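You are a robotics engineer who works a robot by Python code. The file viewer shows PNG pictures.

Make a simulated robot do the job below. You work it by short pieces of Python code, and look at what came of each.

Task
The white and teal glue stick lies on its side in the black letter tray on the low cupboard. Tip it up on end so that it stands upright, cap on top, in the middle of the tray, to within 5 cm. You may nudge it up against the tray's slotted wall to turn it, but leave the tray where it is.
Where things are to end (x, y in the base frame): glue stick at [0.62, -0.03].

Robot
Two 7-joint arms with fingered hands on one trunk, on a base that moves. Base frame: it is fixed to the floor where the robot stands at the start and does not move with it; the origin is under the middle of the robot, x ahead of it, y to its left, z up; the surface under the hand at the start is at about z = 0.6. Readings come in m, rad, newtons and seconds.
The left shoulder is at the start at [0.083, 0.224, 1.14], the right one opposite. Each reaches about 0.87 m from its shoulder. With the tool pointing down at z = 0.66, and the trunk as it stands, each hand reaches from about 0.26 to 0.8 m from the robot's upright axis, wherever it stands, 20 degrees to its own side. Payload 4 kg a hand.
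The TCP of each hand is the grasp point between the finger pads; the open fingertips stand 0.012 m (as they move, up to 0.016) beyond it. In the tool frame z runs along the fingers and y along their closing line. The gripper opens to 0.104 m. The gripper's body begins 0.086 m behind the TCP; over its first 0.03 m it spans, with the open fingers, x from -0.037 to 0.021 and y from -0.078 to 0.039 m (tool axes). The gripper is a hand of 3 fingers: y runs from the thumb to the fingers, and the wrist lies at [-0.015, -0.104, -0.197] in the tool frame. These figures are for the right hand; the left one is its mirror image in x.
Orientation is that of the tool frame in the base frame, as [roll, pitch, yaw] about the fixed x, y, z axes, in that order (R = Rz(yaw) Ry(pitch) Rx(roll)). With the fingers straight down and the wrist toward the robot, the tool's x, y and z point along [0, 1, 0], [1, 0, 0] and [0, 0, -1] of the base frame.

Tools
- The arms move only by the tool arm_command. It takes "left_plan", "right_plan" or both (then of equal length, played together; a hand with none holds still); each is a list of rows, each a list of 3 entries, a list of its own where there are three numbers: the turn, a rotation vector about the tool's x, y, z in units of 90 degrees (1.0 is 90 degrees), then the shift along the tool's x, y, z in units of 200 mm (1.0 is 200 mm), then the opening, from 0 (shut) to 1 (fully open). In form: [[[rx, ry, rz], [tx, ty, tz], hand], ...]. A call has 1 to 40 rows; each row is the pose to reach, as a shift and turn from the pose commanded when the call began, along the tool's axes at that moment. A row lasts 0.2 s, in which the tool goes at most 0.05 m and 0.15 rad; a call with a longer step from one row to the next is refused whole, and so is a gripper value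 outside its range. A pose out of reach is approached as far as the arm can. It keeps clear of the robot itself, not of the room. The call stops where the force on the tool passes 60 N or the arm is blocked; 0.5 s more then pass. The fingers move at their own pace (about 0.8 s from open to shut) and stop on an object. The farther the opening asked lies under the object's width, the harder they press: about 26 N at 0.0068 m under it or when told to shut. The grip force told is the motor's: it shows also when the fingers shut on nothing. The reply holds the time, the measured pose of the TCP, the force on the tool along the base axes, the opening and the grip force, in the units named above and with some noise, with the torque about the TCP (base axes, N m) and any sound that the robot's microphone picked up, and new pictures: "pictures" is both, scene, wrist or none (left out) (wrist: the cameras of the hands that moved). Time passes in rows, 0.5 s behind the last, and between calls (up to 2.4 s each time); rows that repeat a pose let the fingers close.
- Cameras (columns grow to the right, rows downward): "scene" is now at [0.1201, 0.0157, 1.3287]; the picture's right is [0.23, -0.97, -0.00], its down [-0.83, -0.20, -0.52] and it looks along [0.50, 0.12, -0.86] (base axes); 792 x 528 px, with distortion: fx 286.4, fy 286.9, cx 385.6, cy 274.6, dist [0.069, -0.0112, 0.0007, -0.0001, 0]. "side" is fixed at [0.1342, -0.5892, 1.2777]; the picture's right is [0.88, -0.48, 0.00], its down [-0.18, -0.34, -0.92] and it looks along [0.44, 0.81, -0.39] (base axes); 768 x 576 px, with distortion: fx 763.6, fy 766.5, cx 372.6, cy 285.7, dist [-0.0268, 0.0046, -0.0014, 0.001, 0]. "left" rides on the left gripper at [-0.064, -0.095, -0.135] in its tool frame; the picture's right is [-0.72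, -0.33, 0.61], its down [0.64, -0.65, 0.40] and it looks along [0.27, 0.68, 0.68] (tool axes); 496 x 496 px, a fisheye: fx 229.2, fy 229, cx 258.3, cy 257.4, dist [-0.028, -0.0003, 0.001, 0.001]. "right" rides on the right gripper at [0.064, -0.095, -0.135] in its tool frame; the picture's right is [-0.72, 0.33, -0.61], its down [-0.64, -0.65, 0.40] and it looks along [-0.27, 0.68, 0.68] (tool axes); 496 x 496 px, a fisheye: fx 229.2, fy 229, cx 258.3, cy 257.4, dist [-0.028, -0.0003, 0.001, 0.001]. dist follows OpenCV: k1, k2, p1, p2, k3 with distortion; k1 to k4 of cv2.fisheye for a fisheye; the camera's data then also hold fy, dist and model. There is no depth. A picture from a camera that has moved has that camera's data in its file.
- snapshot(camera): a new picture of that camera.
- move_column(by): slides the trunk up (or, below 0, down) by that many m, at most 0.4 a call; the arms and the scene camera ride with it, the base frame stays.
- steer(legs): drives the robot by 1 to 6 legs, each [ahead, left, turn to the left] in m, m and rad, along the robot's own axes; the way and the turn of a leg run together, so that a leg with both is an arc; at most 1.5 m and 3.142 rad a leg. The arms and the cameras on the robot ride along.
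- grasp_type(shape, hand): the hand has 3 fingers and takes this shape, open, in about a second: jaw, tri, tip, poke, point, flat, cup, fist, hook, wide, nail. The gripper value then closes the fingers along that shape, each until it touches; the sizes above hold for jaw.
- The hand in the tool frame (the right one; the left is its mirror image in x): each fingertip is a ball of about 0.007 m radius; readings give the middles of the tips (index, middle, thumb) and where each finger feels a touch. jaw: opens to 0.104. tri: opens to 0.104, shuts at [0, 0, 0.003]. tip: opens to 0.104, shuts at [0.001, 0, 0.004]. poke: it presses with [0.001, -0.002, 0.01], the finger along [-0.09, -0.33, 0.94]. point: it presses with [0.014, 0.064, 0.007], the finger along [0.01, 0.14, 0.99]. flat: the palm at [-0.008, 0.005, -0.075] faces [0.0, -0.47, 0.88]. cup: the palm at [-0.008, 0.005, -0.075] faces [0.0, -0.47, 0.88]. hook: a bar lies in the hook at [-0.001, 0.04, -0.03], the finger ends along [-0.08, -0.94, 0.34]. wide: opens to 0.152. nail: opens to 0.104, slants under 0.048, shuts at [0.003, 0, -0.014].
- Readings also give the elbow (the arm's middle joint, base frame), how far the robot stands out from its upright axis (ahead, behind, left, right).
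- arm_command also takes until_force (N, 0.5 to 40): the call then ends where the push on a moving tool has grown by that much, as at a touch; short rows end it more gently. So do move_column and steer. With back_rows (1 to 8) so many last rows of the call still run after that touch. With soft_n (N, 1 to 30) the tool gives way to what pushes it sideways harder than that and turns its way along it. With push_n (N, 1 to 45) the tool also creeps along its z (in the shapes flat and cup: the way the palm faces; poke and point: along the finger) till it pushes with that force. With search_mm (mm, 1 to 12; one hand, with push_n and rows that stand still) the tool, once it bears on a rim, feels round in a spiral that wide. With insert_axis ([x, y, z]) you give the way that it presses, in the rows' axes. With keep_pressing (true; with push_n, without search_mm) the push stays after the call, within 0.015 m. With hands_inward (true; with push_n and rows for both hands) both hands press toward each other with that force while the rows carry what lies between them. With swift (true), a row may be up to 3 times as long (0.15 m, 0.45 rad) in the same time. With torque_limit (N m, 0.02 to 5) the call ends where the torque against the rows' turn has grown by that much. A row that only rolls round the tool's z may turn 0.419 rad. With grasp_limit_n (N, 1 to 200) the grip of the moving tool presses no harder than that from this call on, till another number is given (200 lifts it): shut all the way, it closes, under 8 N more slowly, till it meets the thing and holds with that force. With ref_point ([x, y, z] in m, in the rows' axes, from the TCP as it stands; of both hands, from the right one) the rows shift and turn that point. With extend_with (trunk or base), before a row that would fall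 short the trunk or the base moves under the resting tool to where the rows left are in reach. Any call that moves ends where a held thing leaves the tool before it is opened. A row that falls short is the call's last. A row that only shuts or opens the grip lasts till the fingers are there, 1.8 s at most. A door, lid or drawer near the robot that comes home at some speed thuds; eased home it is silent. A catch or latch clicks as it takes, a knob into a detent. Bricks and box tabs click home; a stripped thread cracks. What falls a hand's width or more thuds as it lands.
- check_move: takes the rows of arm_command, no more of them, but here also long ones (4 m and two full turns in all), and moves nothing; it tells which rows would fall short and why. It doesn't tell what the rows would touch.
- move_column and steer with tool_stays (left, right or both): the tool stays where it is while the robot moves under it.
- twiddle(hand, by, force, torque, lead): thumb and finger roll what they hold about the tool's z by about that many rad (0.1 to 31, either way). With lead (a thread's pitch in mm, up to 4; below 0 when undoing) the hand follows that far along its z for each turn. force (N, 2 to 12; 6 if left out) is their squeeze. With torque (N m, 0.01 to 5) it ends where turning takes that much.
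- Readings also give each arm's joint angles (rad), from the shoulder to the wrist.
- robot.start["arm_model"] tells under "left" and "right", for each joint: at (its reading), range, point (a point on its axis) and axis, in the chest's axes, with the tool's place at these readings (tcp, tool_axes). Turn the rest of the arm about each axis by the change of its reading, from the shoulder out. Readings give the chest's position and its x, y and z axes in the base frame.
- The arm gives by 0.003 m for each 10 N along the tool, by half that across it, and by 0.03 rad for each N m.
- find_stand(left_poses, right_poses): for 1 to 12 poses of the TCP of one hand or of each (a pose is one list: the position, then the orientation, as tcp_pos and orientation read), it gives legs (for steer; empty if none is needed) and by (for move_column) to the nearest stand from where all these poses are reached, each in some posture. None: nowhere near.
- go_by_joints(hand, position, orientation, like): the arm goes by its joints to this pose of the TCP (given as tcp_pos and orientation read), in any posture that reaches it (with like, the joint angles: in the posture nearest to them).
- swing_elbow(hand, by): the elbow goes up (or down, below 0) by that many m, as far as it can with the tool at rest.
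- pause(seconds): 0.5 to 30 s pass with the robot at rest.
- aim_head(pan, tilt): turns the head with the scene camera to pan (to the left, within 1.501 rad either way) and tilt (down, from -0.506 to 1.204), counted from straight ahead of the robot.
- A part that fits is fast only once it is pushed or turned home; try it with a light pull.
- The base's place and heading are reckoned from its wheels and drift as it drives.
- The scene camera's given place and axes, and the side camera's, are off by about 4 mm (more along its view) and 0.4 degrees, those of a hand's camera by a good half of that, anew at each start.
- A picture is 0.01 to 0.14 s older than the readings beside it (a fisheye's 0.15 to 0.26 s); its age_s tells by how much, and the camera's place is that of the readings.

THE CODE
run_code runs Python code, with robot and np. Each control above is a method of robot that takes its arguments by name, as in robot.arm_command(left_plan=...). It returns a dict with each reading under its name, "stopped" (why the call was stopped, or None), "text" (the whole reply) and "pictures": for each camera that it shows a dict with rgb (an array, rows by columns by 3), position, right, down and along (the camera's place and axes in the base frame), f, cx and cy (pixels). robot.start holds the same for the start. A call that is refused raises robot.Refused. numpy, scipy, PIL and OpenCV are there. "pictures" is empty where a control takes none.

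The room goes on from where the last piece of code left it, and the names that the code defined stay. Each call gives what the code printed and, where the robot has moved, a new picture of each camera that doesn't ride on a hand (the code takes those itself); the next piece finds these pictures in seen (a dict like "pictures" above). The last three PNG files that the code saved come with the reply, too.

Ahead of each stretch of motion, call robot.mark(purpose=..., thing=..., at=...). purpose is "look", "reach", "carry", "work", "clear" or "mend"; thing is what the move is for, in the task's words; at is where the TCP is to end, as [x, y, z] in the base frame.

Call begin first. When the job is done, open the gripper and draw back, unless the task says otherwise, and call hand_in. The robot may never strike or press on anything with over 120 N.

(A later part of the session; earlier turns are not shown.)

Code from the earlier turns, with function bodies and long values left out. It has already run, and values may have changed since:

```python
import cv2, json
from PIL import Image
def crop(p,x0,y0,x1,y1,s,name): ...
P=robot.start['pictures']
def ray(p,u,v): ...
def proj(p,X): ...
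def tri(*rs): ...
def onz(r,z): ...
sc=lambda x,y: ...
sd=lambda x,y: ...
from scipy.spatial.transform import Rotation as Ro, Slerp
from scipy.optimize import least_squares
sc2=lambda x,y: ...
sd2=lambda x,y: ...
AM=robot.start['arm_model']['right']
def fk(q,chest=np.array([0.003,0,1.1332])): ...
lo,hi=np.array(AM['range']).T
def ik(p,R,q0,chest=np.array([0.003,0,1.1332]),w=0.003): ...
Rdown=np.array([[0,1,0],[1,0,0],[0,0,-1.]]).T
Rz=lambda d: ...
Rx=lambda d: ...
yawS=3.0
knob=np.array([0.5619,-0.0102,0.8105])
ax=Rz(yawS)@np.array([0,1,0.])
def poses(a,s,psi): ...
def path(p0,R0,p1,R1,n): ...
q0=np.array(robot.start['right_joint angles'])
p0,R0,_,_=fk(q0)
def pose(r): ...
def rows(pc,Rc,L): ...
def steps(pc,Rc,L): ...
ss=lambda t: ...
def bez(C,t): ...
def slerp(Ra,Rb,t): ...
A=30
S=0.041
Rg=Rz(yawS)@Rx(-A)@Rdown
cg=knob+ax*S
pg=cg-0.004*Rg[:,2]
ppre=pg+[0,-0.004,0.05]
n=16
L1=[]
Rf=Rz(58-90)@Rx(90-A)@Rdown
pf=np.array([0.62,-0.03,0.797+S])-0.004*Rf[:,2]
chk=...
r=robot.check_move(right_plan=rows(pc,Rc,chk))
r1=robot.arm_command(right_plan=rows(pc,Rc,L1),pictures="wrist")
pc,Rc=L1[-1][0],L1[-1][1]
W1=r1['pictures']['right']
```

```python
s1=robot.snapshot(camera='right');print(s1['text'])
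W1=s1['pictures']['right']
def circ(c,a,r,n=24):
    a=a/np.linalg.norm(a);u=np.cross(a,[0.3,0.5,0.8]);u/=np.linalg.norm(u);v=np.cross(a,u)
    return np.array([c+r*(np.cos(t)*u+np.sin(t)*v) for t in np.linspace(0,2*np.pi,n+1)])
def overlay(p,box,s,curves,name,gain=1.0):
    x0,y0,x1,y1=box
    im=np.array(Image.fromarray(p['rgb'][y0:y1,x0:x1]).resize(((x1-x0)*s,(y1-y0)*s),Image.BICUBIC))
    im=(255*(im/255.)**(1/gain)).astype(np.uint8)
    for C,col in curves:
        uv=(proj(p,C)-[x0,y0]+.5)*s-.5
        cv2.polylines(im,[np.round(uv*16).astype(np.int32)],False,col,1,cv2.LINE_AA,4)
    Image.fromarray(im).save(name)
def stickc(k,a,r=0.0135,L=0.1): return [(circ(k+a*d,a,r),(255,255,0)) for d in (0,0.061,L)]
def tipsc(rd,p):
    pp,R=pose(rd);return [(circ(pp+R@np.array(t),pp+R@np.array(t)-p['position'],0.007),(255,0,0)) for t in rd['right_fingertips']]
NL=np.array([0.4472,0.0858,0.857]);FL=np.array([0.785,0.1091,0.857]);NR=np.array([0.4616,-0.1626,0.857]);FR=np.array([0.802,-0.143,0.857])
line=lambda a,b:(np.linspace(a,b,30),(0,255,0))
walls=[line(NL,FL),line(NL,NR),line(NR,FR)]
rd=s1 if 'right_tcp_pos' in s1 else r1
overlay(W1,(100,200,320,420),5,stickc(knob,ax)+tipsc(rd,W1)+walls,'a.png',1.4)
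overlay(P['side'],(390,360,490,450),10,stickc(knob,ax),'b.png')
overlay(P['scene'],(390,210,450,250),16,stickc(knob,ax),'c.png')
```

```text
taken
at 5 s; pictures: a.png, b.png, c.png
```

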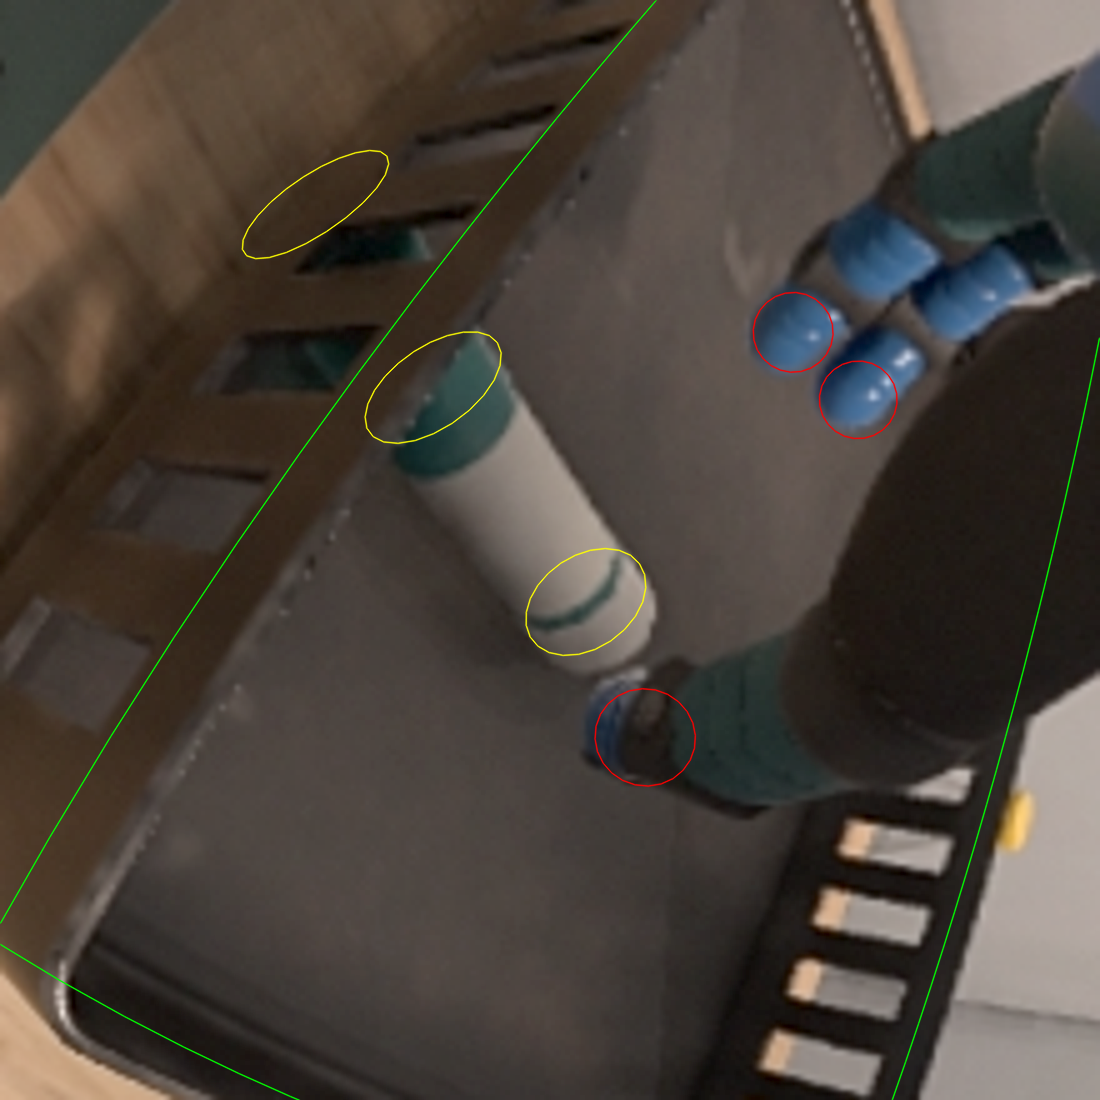

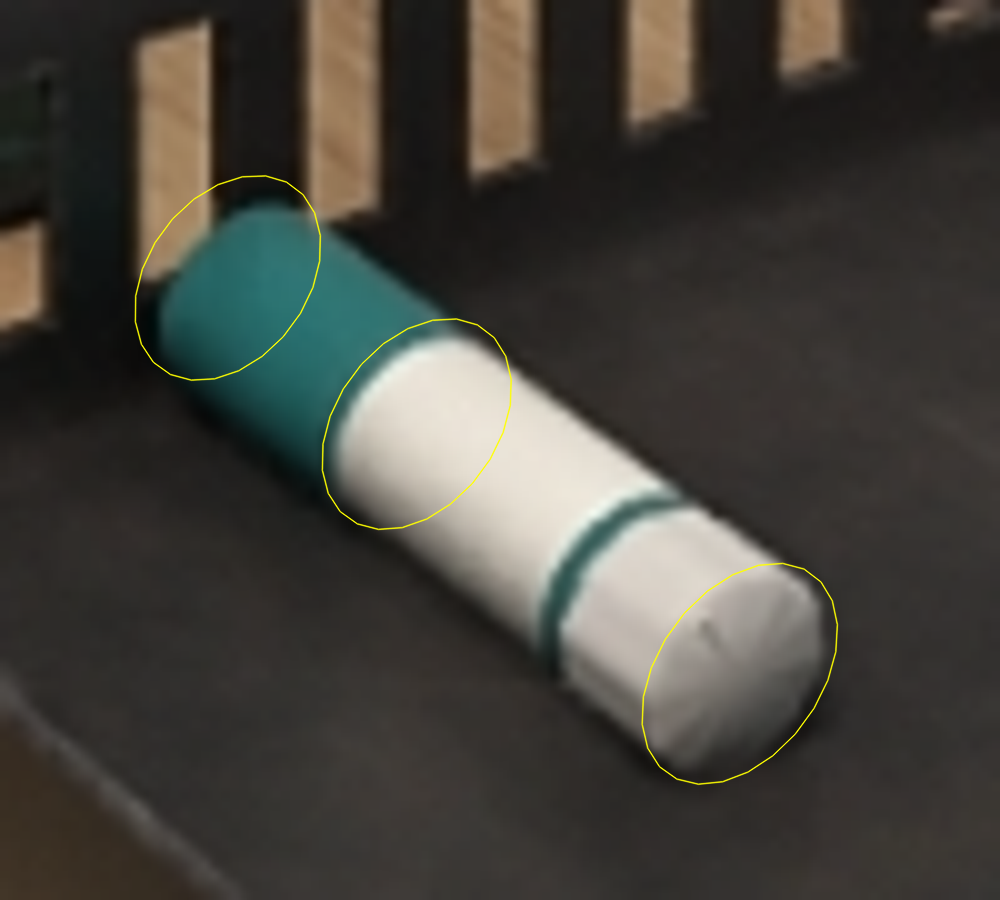

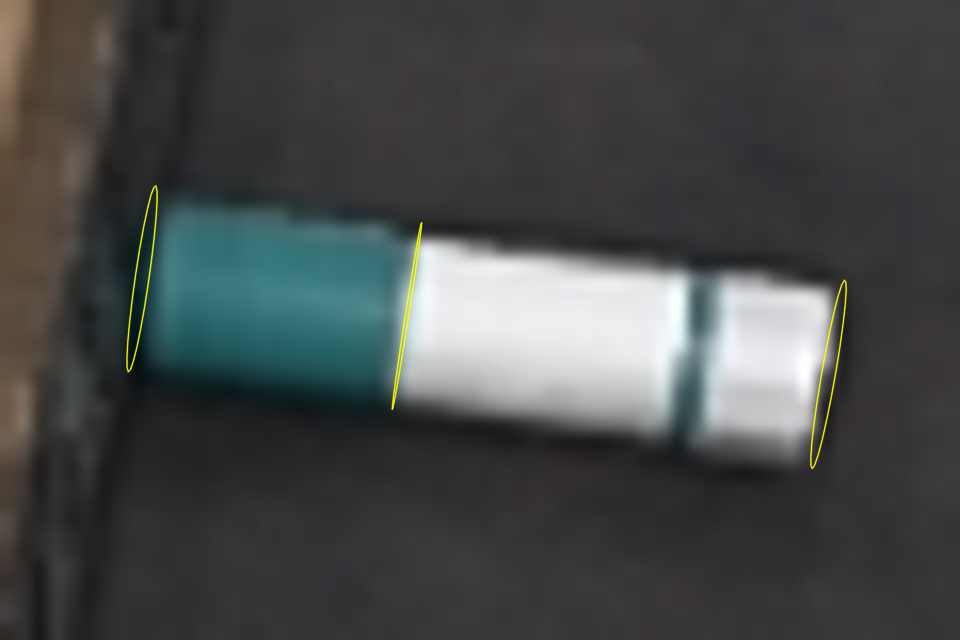

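```python
def cropg(p,x0,y0,x1,y1,s,name,gain=1.3):
    im=np.array(Image.fromarray(p['rgb'][y0:y1,x0:x1]).resize(((x1-x0)*s,(y1-y0)*s),Image.BICUBIC))
    Image.fromarray((255*(im/255.)**(1/gain)).astype(np.uint8)).save(name)
cropg(P['right'],10,110,230,340,5,'a.png')
cropg(P['left'],280,100,496,380,4,'b.png')
cropg(W1,30,60,320,470,3,'c.png')
S1=seen['side'];print(W1['position'],r1['pictures']['right']['position'],pc+Rc@[0.064,-0.095,-0.135])
```

```text
[0.4569 0.1449 0.9496] [0.4569 0.1449 0.9496] [0.4583 0.1465 0.9489]
at 5 s; pictures: a.png, b.png, c.png
```

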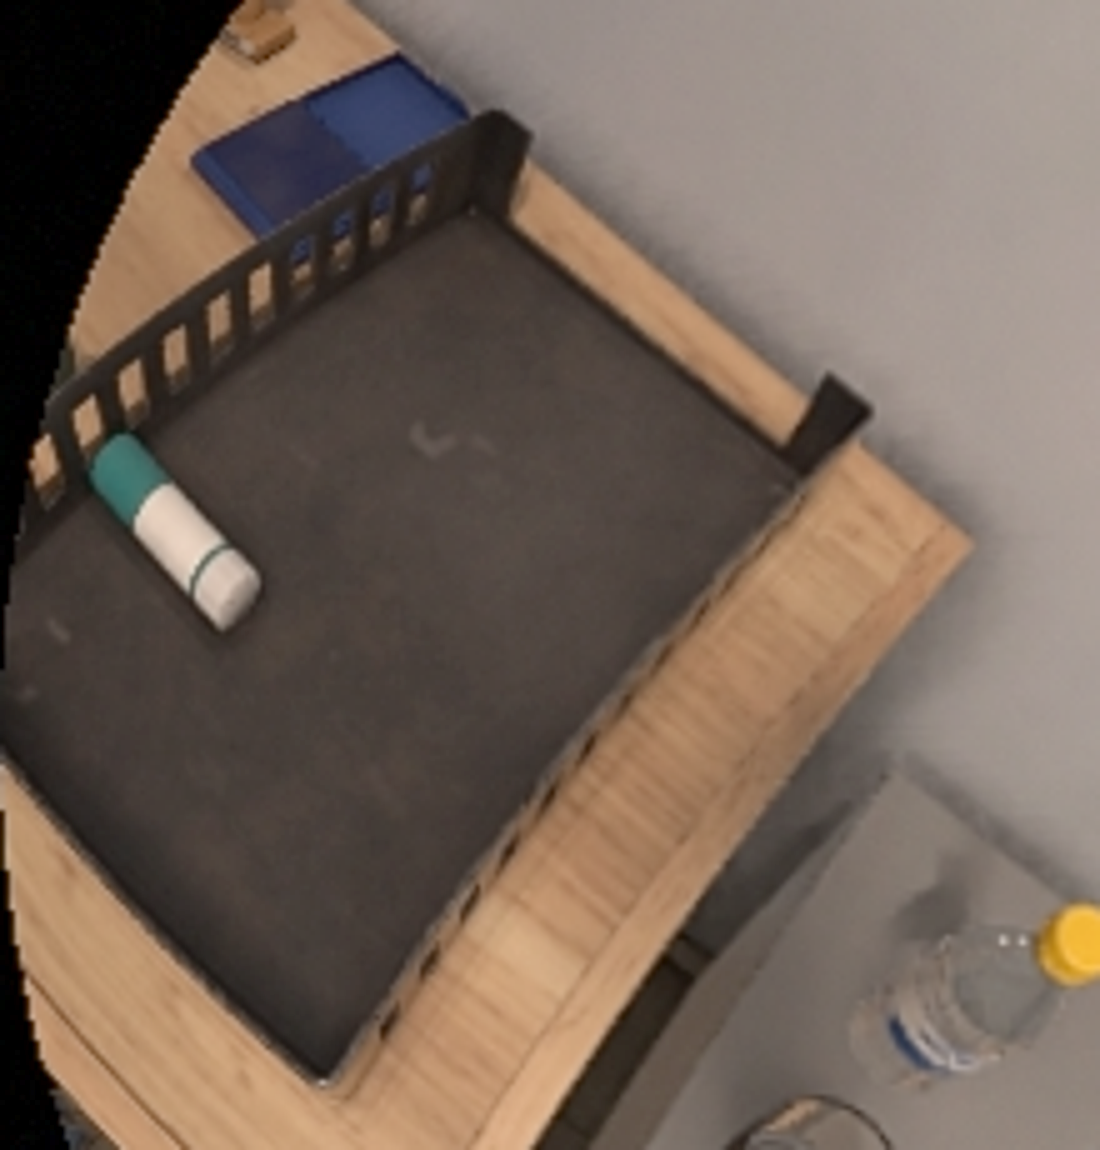

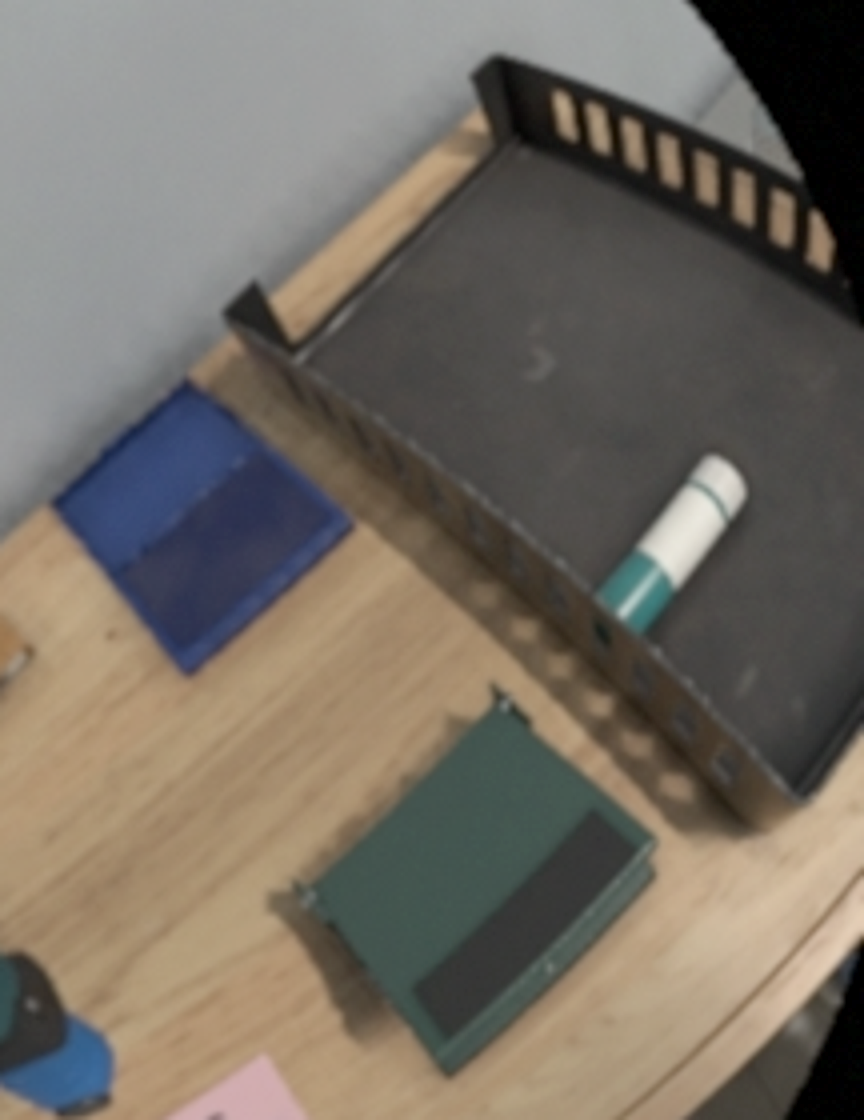

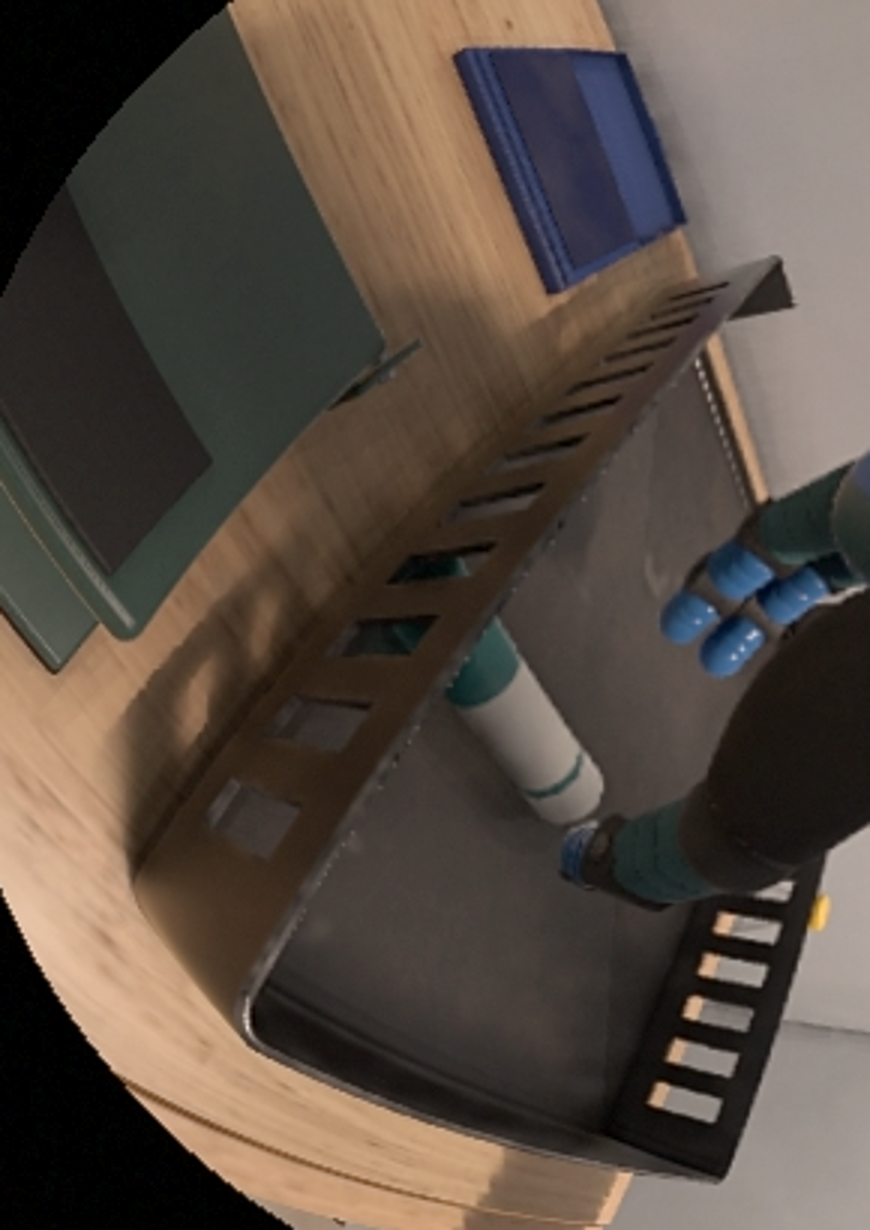

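```python
def cp(x0,y0,s): return lambda x,y:(x0+(x+.5)/s-.5,y0+(y+.5)/s-.5)
a_=cp(370,130,6);b_=cp(310,190,7);c_=cp(320,300,4);d_=cp(270,290,5);e_=cp(390,360,10);f_=cp(10,110,5);g_=cp(280,100,4);h_=cp(30,60,3);i_=cp(100,200,5);j_=cp(390,210,16)
OBS={
'scene':dict(NL=a_(120,743),NR=a_(893,850),FL=a_(245,103),FR=a_(853,160),FLi=a_(310,106),FRi=a_(783,153),tab=a_(958,243),pFR=a_(197,153),pNR=a_(140,373),mark=a_(440,432),knob=j_(822,372),capb=j_(408,316),ring=j_(695,355),hinge=b_(473,162),kFR=b_(408,268),kNR=b_(395,311),kNL=b_(110,280),kFL=b_(132,240)),
'side':dict(NL=c_(47,303),NR=c_(605,798),pNL=c_(455,103),pFL=c_(763,22),mark=c_(875,430),hinge=d_(638,290),kFR=d_(398,268),kNR=d_(315,265),kNL=d_(140,136),kFL=d_(228,147),knob=e_(735,665),ring=e_(632,592),capb=e_(428,432)),
'r0':dict(NR=f_(325,1087),FR=f_(872,412),FRi=f_(830,372),FL=f_(492,108),FLi=f_(533,133),tab=f_(973,543),pNL=f_(193,158),pFL=f_(397,55),mark=f_(432,442),knob=f_(240,603),ring=f_(213,571),capb=f_(155,505)),
'l0':dict(NL=g_(800,802),FL=g_(224,314),FLi=g_(256,281),FR=g_(497,55),FRi=g_(472,76),pFL=g_(54,504),pFR=g_(188,379),pNR=g_(353,523),hinge=g_(497,687),kFR=g_(597,808),kNR=g_(630,843),kNL=g_(448,1036),kFL=g_(413,990),mark=g_(541,366),capb=g_(655,568),ring=g_(708,500)),
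'r1':dict(NL=h_(247,1040),NR=h_(724,1182),FL=h_(778,256),FLi=h_(794,304),pNL=h_(462,50),pFL=h_(625,52),pFR=h_(687,222),pNR=h_(551,294),hinge=h_(420,343),kFR=h_(212,463),kNR=h_(110,574),capb=i_(455,422),ring=i_(565,578),knob=i_(598,620))}
CAM={'scene':P['scene'],'side':P['side'],'r0':P['right'],'l0':P['left'],'r1':W1}
grp={'scene':0,'side':1,'r0':2,'r1':2,'l0':3}
sig=np.array([[.004,.004,.006]+[.007]*3,[.004,.004,.006]+[.007]*3,[.0025]*3+[.0045]*3,[.0025]*3+[.0045]*3])
def adj(p,d):
    M=np.array([p['right'],p['down'],p['along']]).T;M2=M@Ro.from_rotvec(d[3:]).as_matrix()
    q=dict(p);q['position']=np.array(p['position'])+M@d[:3];q['right'],q['down'],q['along']=M2.T;return q
names=sorted({k for o in OBS.values() for k in o})
X0=np.array([tri(*[ray(CAM[c],*OBS[c][k]) for c in OBS if k in OBS[c]])[0] for k in names])
p1,R1=pose(r1);tips1=p1+np.array(r1['right_fingertips'])@R1.T
tipobs=np.array([i_(790,332),i_(858,388),i_(635,728)])
def res(x,show=False):
    D=x[:24].reshape(4,6);X=x[24:].reshape(-1,3);out=[(D/sig).ravel()]
    for c in OBS:
        p=adj(CAM[c],D[grp[c]]);ks=list(OBS[c])
        e=proj(p,X[[names.index(k) for k in ks]])-np.array([OBS[c][k] for k in ks])
        out.append(e.ravel()/0.8)
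        if show: print(c,dict(zip(ks,np.linalg.norm(e,axis=1).round(1))))
    e=proj(adj(W1,D[2]),tips1)-tipobs;out.append(e.ravel()/1.5)
    if show: print(e)
    return np.concatenate(out)
sol=least_squares(res,np.r_[np.zeros(24),X0.ravel()],loss='soft_l1',x_scale=0.003)
res(sol.x,True);DD=sol.x[:24].reshape(4,6);XX=dict(zip(names,sol.x[24:].reshape(-1,3)))
print(DD)
for k in names: print(k,XX[k])
```

```text
scene {'NL': np.float64(0.3), 'NR': np.float64(0.6), 'FL': np.float64(0.1), 'FR': np.float64(0.4), 'FLi': np.float64(0.2), 'FRi': np.float64(0.1), 'tab': np.float64(0.2), 'pFR': np.float64(0.4), 'pNR': np.float64(0.6), 'mark': np.float64(0.2), 'knob': np.float64(0.8), 'capb': np.float64(0.2), 'ring': np.float64(0.2), 'hinge': np.float64(0.4), 'kFR': np.float64(0.0), 'kNR': np.float64(0.1), 'kNL': np.float64(0.1), 'kFL': np.float64(0.3)}
side {'NL': np.float64(1.2), 'NR': np.float64(0.1), 'pNL': np.float64(1.0), 'pFL': np.float64(0.2), 'mark': np.float64(0.3), 'hinge': np.float64(0.6), 'kFR': np.float64(0.2), 'kNR': np.float64(0.6), 'kNL': np.float64(0.7), 'kFL': np.float64(0.8), 'knob': np.float64(0.6), 'ring': np.float64(0.4), 'capb': np.float64(0.2)}
r0 {'NR': np.float64(0.4), 'FR': np.float64(0.2), 'FRi': np.float64(0.2), 'FL': np.float64(0.4), 'FLi': np.float64(0.1), 'tab': np.float64(0.2), 'pNL': np.float64(0.4), 'pFL': np.float64(0.7), 'mark': np.float64(0.6), 'knob': np.float64(0.9), 'ring': np.float64(0.5), 'capb': np.float64(0.9)}
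l0 {'NL': np.float64(1.8), 'FL': np.float64(0.6), 'FLi': np.float64(0.2), 'FR': np.float64(0.3), 'FRi': np.float64(0.1), 'pFL': np.float64(0.1), 'pFR': np.float64(0.3), 'pNR': np.float64(0.3), 'hinge': np.float64(1.4), 'kFR': np.float64(0.9), 'kNR': np.float64(2.6), 'kNL': np.float64(0.8), 'kFL': np.float64(0.7), 'mark': np.float64(0.2), 'capb': np.float64(1.2), 'ring': np.float64(1.3)}
r1 {'NL': np.float64(0.4), 'NR': np.float64(0.5), 'FL': np.float64(0.2), 'FLi': np.float64(0.1), 'pNL': np.float64(0.4), 'pFL': np.float64(0.7), 'pFR': np.float64(0.2), 'pNR': np.float64(0.2), 'hinge': np.float64(0.7), 'kFR': np.float64(0.2), 'kNR': np.float64(0.1), 'capb': np.float64(0.4), 'ring': np.float64(0.4), 'knob': np.float64(0.4)}
[[ 0.1091 -0.5607]
 [-0.4017  1.6324]
 [ 2.0122  0.8926]]
[[ 0.0041  0.0004 -0.001   0.0008  0.0024  0.0064]
 [ 0.0004 -0.0012 -0.0051 -0.0003 -0.0001  0.0017]
 [ 0.0006  0.0011 -0.0008  0.003  -0.0007  0.0073]
 [ 0.0018  0.0006 -0.0008 -0.0034  0.0017  0.0014]]
FL [0.7806 0.1002 0.8617]
FLi [0.7859 0.0736 0.8608]
FR [ 0.7947 -0.1489  0.8618]
FRi [ 0.7958 -0.1223  0.8611]
NL [0.4433 0.0786 0.8635]
NR [ 0.458  -0.1681  0.8614]
capb [0.5564 0.0441 0.8141]
hinge [0.5611 0.134  0.8439]
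kFL [0.4894 0.222  0.862 ]
kFR [0.4969 0.138  0.8635]
kNL [0.4666 0.22   0.8711]
kNR [0.4749 0.136  0.8703]
knob [ 0.5595 -0.0139  0.8136]
mark [ 0.672  -0.0076  0.8012]
pFL [0.8166 0.2323 0.8069]
pFR [0.8201 0.1263 0.8064]
pNL [0.6769 0.2295 0.8049]
pNR [0.6828 0.1222 0.7982]
ring [0.5573 0.0025 0.8153]
tab [ 0.8354 -0.2173  0.7998]
at 5 s; pictures: none, as the robot has not moved
```

```python
W1a=adj(W1,DD[2])
for uv in [(620,130),(570,205),(420,395),(330,530),(235,690),(110,880)]:
    print(onz(ray(W1a,*i_(*uv)),0.862))
knob=np.array([0.5590,-0.0139,0.8138]);yawS=3.2;ax=Rz(yawS)@np.array([0,1,0.])
S=0.037;cg=knob+ax*S;pg=cg-0.0035*Rg[:,2]+[0,0,-0.0003];print(cg,pg)
tg=pg+np.array([[0.0069,0.021,0.0035],[-0.0106,0.021,0.004],[0.0004,-0.021,0.003]])@Rg.T;print(tg)
walls=[line(XX['NL'],XX['FL']),line(XX['NL'],XX['NR']),line(XX['NR'],XX['FR'])]
overlay(W1a,(100,200,320,420),5,[(circ(knob+ax*d,ax,0.0128),(255,255,0)) for d in (0,0.017,0.059,0.097)]+tipsc(r1,W1a)+walls+[(circ(t,t-W1a['position'],0.007),(0,255,255)) for t in tg],'a.png',1.4)
```

```text
[0.5692 0.0877 0.862 ]
[0.5538 0.0859 0.862 ]
[0.5189 0.0854 0.862 ]
[0.5003 0.0841 0.862 ]
[0.4811 0.0821 0.862 ]
[0.4585 0.0818 0.862 ]
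[0.5569 0.023  0.8138] [0.5568 0.0248 0.8165]
[[0.5776 0.0301 0.8101]
 [0.5784 0.0147 0.8184]
 [0.5359 0.0225 0.8137]]
at 5 s; pictures: a.png
```

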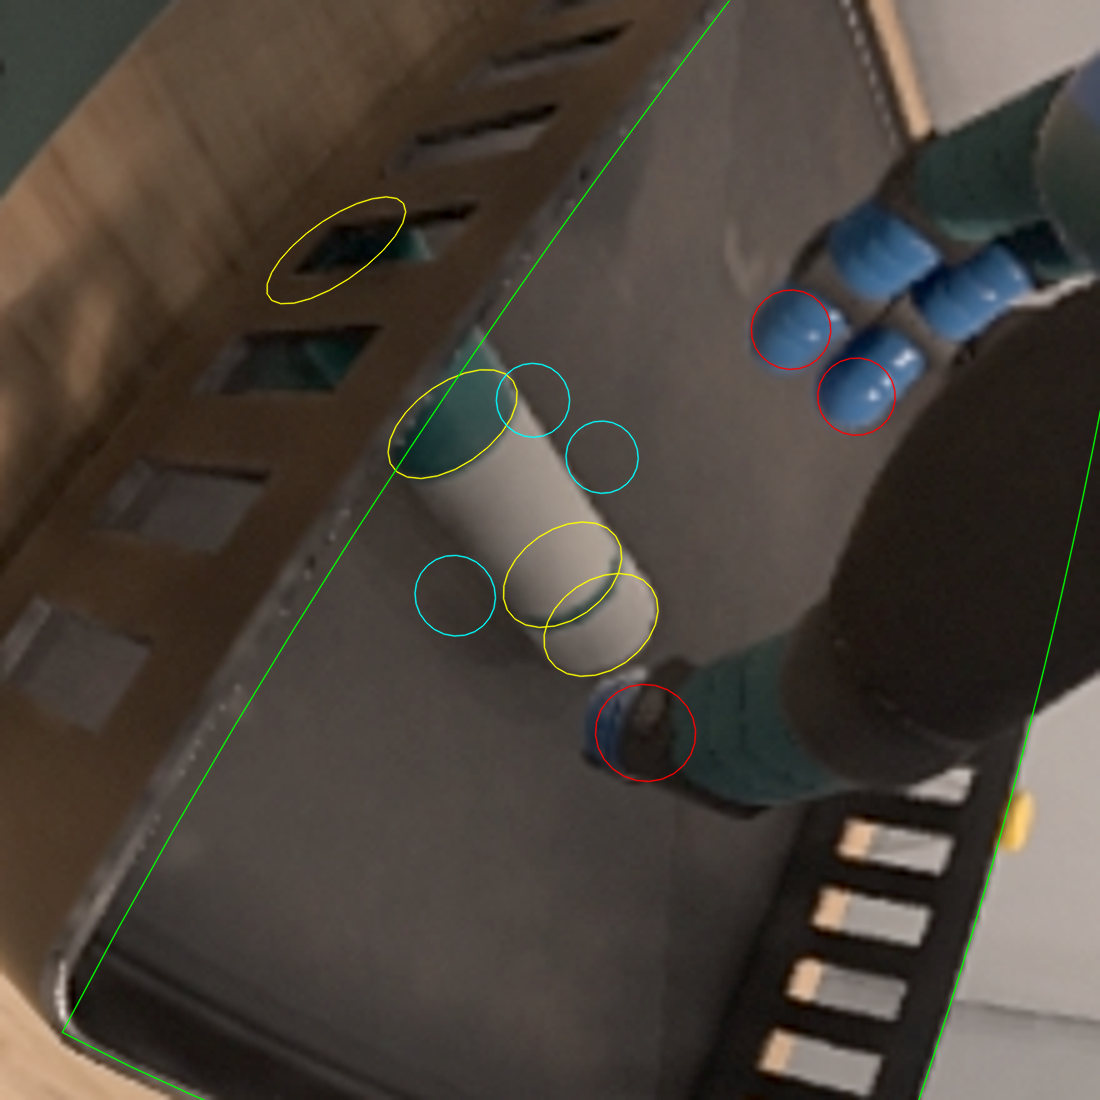

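```python
pc=np.array([0.5575,0.026,0.8648])
n=6;L2=[(pc+(pg-pc)*ss(i/n),Rg,0.6-0.14*ss(i/n)) for i in range(1,n+1)]
robot.mark(purpose="reach",thing="glue stick",at=pg.tolist())
r2=robot.arm_command(right_plan=rows(pc,Rc,L2),until_force=5,pictures="wrist")
def brief(r):
    print('stopped',r['stopped']);print('\n'.join(l for l in r['text'].split('\n') if not l.startswith(('left','trunk','stands','head','chest axes','robot x'))))
brief(r2)
W2=r2['pictures']['right'];cropg(W2,100,200,320,420,5,'a.png')
if r2['stopped'] is None:
    pc=pg.copy()
    r3=robot.arm_command(right_plan=[[[0,0,0],[0,0,0],0.0]],grasp_limit_n=12,pictures="wrist")
    brief(r3);W3=r3['pictures']['right'];cropg(W3,100,200,320,420,5,'b.png')
```

```text
stopped None
time: 6.9
right_tcp_pos: [0.5568, 0.0255, 0.8191]
right_orientation: [3.14, 0.526, 1.623]
right_wrist_force: [-0.6, 1.0, 4.8]
right_torque: [0.02, -0.08, 0.03]
right_width: 0.0485
right_gripper_force: 0.1
right_shape: jaw
right_fingertips: [[0.0055, 0.031, 0.0044], [-0.0114, 0.032, 0.0039], [0.0002, -0.0319, 0.003]]
right_touch: [[0.0101, 0.0326, 0.0123], -, -]
right_joint angles: [1.286, 0.271, -1.405, 1.527, 0.567, -1.796, 1.248]
right_elbow: [0.3979, -0.2082, 1.0537]
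right joints allow a turn about the tool's z of: [1.222, -2.443]
chest position: [0.0032, 0.0014, 1.1311]
stopped None
time: 8.7
right_tcp_pos: [0.5579, 0.025, 0.8185]
right_orientation: [3.134, 0.524, 1.622]
right_wrist_force: [1.6, 1.0, 4.7]
right_mean force: [1.34, 0.16, 4.59]
right_torque: [0.0, -0.1, 0.0]
right_width: 0.0177
right_gripper_force: 12.3
right_shape: jaw
right_fingertips: [[0.0051, 0.0166, 0.0049], [-0.0114, 0.0164, 0.0038], [0.0001, -0.0191, 0.0028]]
right_touch: [[0.0068, 0.0135, 0.0078], [-0.0101, 0.0113, 0.0048], [0.0002, -0.013, 0.002]]
right_joint angles: [1.286, 0.272, -1.407, 1.527, 0.564, -1.794, 1.25]
right_elbow: [0.3979, -0.2082, 1.0537]
right joints allow a turn about the tool's z of: [1.222, -2.443]
chest position: [0.0029, 0.0012, 1.131]
at 9 s; pictures: scene, side, a.png, b.png
```

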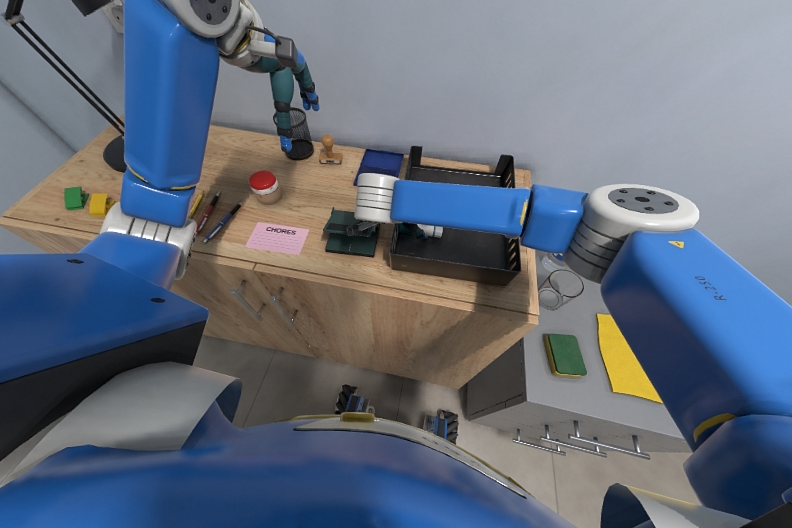

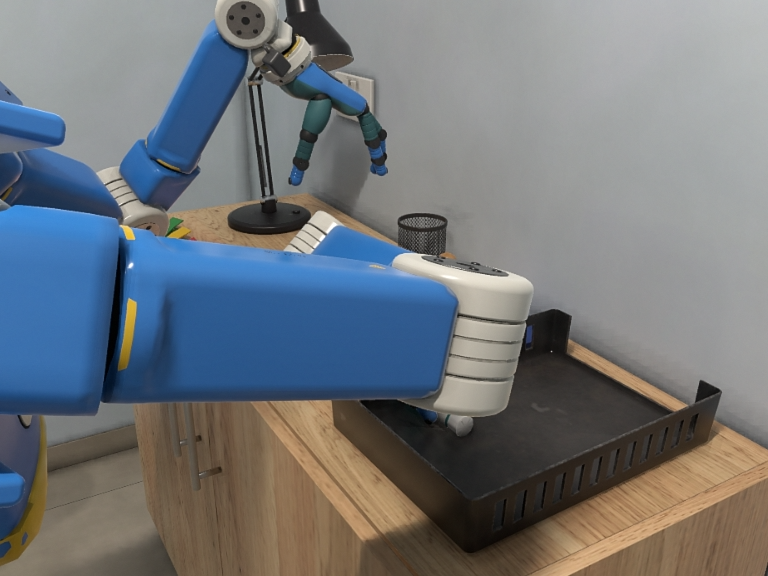

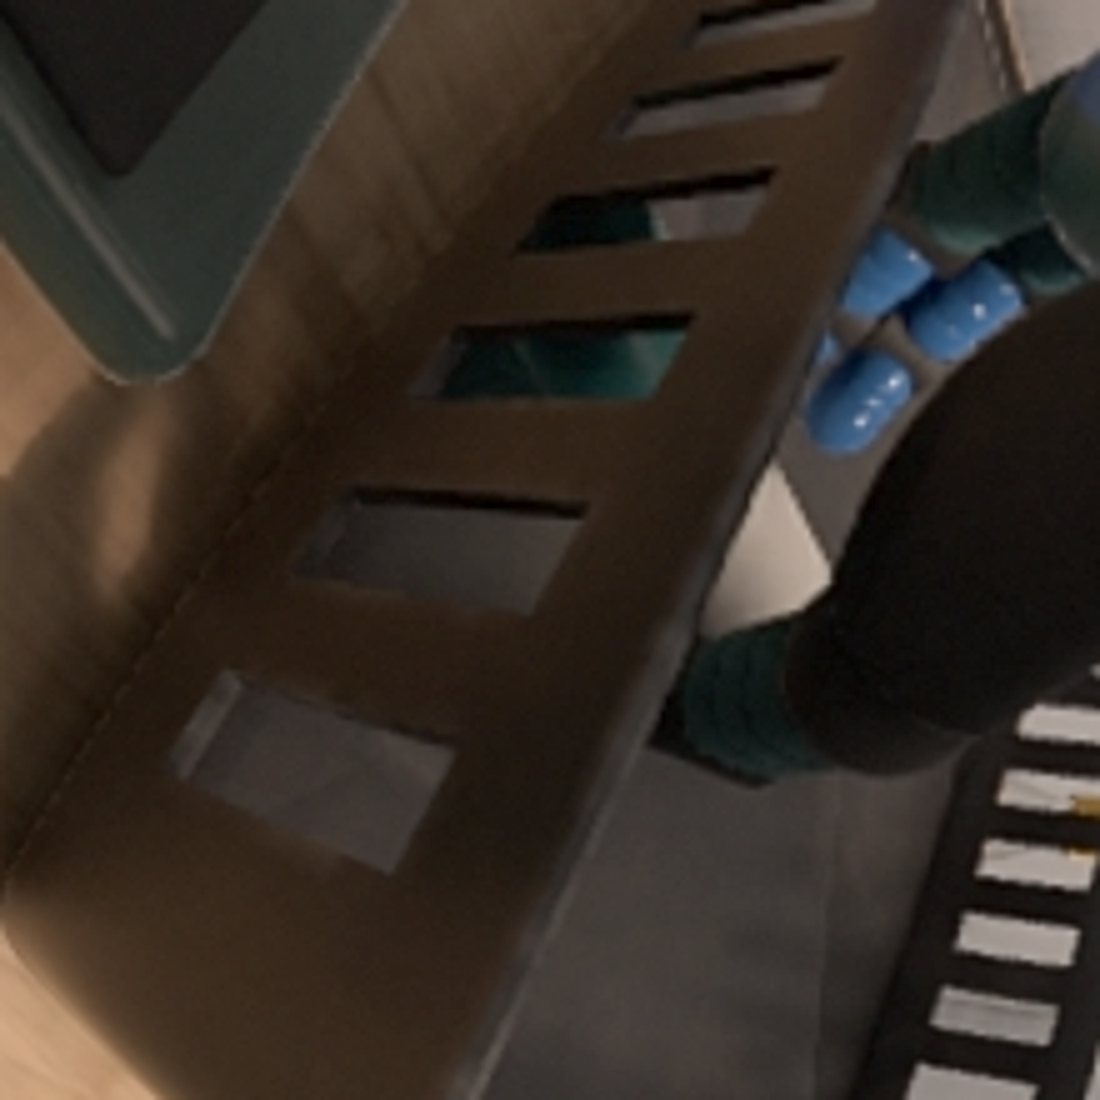

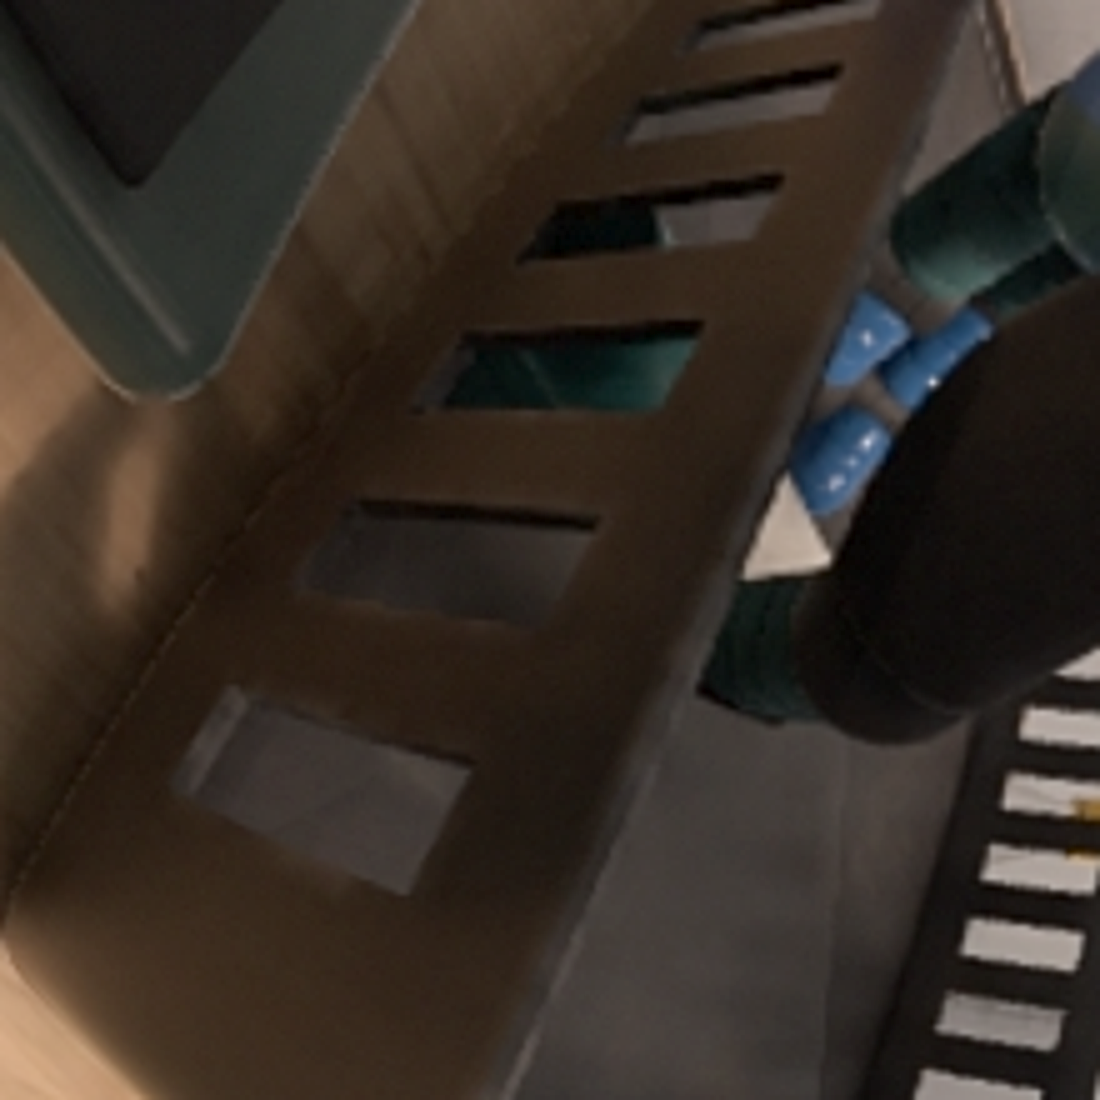

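```python
FLOOR=0.803
pc=np.array([0.5572,0.0250,0.8172]);Rc=Rg.copy()
p3=np.array([0.5574,0.0252,0.8187])
knob_t=Rg.T@(np.array([0.559,-0.0139,FLOOR+0.0125])-p3);ax_t=Rg.T@ax
print('knob in tool',knob_t,ax_t)
PSI=58
Rf=Rz(PSI-90)@Rx(90-A)@Rdown
pf=np.array([0.62,-0.03,FLOOR])-Rf@knob_t
ph=pf+[0,0,0.03]
n=24;L3=[]
for i in range(1,n+1):
    t=i/n
    L3.append((bez([pc,pc+[0.0,-0.02,0.10],ph+[-0.005,0.0,0.055],ph],ss(t)**0.85),slerp(Rg,Rf,ss((t-0.1)/0.88)),0.0))
print(steps(pc,Rc,L3),pf)
for p,R,_ in L3[::2]+[L3[-1],(pf,Rf,0)]:
    print(p,'knob',p+R@knob_t,'cap',p+R@(knob_t+0.097*ax_t),'cam',p+R@[0.064,-0.095,-0.135],'wr',p+R@[-0.015,-0.104,-0.197])
print(robot.check_move(right_plan=rows(pc,Rc,L3+[(pf,Rf,0)]))['text'])
```

```text
knob in tool [-0.0323 -0.0004  0.0223] [ 0.866  -0.0035 -0.5   ]
(np.float64(0.01133521538080213), 0.11768111013253311) [ 0.6187 -0.033   0.8421]
[0.5572 0.0243 0.8205] knob [ 0.5588 -0.0148  0.8173] cap [0.5534 0.0821 0.8173] cam [0.4559 0.1421 0.9054] wr [0.4489 0.1043 0.9986]
[0.558  0.0206 0.8366] knob [ 0.5595 -0.0185  0.8333] cap [0.5542 0.0784 0.8336] cam [0.4567 0.1382 0.9218] wr [0.4496 0.1    1.0149]
[0.5609 0.0146 0.8575] knob [ 0.5618 -0.0243  0.8518] cap [0.5583 0.0725 0.8579] cam [0.4605 0.1287 0.9481] wr [0.4511 0.0851 1.0386]
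[0.5668 0.0067 0.8775] knob [ 0.5665 -0.0312  0.8671] cap [0.5662 0.0642 0.885 ] cam [0.4675 0.1128 0.9786] wr [0.4535 0.059  1.0626]
[ 0.5754 -0.0022  0.8931] knob [ 0.5738 -0.0377  0.8764] cap [0.5773 0.0531 0.9103] cam [0.4767 0.0909 1.0068] wr [0.456  0.0245 1.0799]
[ 0.5857 -0.0111  0.9026] knob [ 0.583  -0.0424  0.879 ] cap [0.5897 0.0394 0.9306] cam [0.4859 0.064  1.0281] wr [ 0.4574 -0.0139  1.0853]
[ 0.596  -0.0191  0.9054] knob [ 0.5929 -0.0444  0.8755] cap [0.6013 0.0239 0.9438] cam [0.4934 0.0347 1.0392] wr [ 0.4566 -0.0513  1.0767]
[ 0.605  -0.0254  0.9023] knob [ 0.6023 -0.0435  0.8676] cap [0.6105 0.008  0.9494] cam [0.4977 0.0061 1.0395] wr [ 0.4535 -0.0831  1.0558]
[ 0.6117 -0.0297  0.8952] knob [ 0.61   -0.0403  0.8574] cap [ 0.6164 -0.0066  0.9481] cam [ 0.4986 -0.0187  1.0309] wr [ 0.4486 -0.1061  1.027 ]
[ 0.6159 -0.0319  0.8862] knob [ 0.6154 -0.0361  0.8471] cap [ 0.6192 -0.0183  0.9424] cam [ 0.4971 -0.0374  1.0173] wr [ 0.4432 -0.1201  0.9968]
[ 0.6179 -0.0328  0.8779] knob [ 0.6186 -0.0322  0.8387] cap [ 0.6198 -0.0261  0.9355] cam [ 0.4947 -0.0493  1.0039] wr [ 0.4385 -0.1267  0.972 ]
[ 0.6186 -0.0329  0.8728] knob [ 0.6199 -0.0301  0.8337] cap [ 0.6197 -0.0297  0.9307] cam [ 0.4932 -0.0544  0.9959] wr [ 0.4362 -0.1288  0.9587]
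[ 0.6187 -0.033   0.8721] knob [ 0.62  -0.03   0.833] cap [ 0.6197 -0.0298  0.93  ] cam [ 0.4931 -0.0546  0.9951] wr [ 0.4361 -0.1289  0.9576]
[ 0.6187 -0.033   0.8421] knob [ 0.62  -0.03   0.803] cap [ 0.6197 -0.0298  0.9   ] cam [ 0.4931 -0.0546  0.9651] wr [ 0.4361 -0.1289  0.9276]
every row is in reach
right fingertips at the last pose, as now bent (base frame): [[0.636, -0.034, 0.845], [0.631, -0.042, 0.831], [0.604, -0.019, 0.841]]
at 9 s; pictures: scene, side
```

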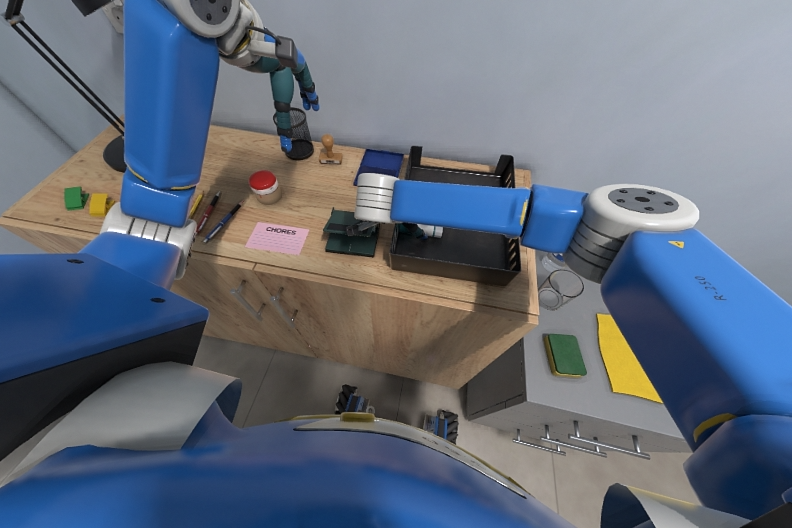

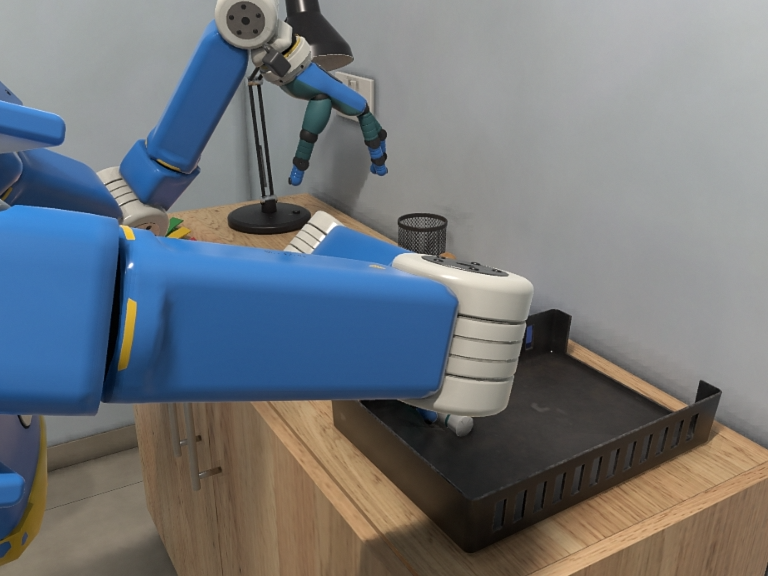

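```python
robot.mark(purpose="carry",thing="glue stick",at=pf.tolist())
r4=robot.arm_command(right_plan=rows(pc,Rc,L3),pictures="both")
brief(r4)
pc,Rc=L3[-1][0],L3[-1][1]
W4=r4['pictures']['right']
Image.fromarray(W4['rgb']).resize((992,992),Image.BICUBIC).save('a.png')
```

```text
stopped stopped in row 12 (right hand): the held thing left the tool; the commanded pose is now the measured one
time: 11.4
right_tcp_pos: [0.5807, -0.0046, 0.8987]
right_orientation: [3.039, 0.079, 1.449]
right_wrist_force: [0.1, 0.1, 0.2]
right_torque: [0.02, 0.0, 0.01]
right_width: 0.0104
right_gripper_force: 10.5
right_shape: jaw
right_fingertips: [[0.0051, 0.0053, 0.0019], [-0.0113, 0.0096, 0.002], [0.001, -0.0047, 0.0]]
right_joint angles: [1.201, 0.565, -1.152, 1.84, 0.569, -1.691, 1.463]
right_elbow: [0.3904, -0.3056, 1.0689]
right joints allow a turn about the tool's z of: [1.745, -4.014]
chest position: [0.0032, 0.0019, 1.1354]
stopped in row 12 (right hand): the held thing left the tool; the commanded pose is now the measured one
at 12 s; pictures: scene, side, a.png
```

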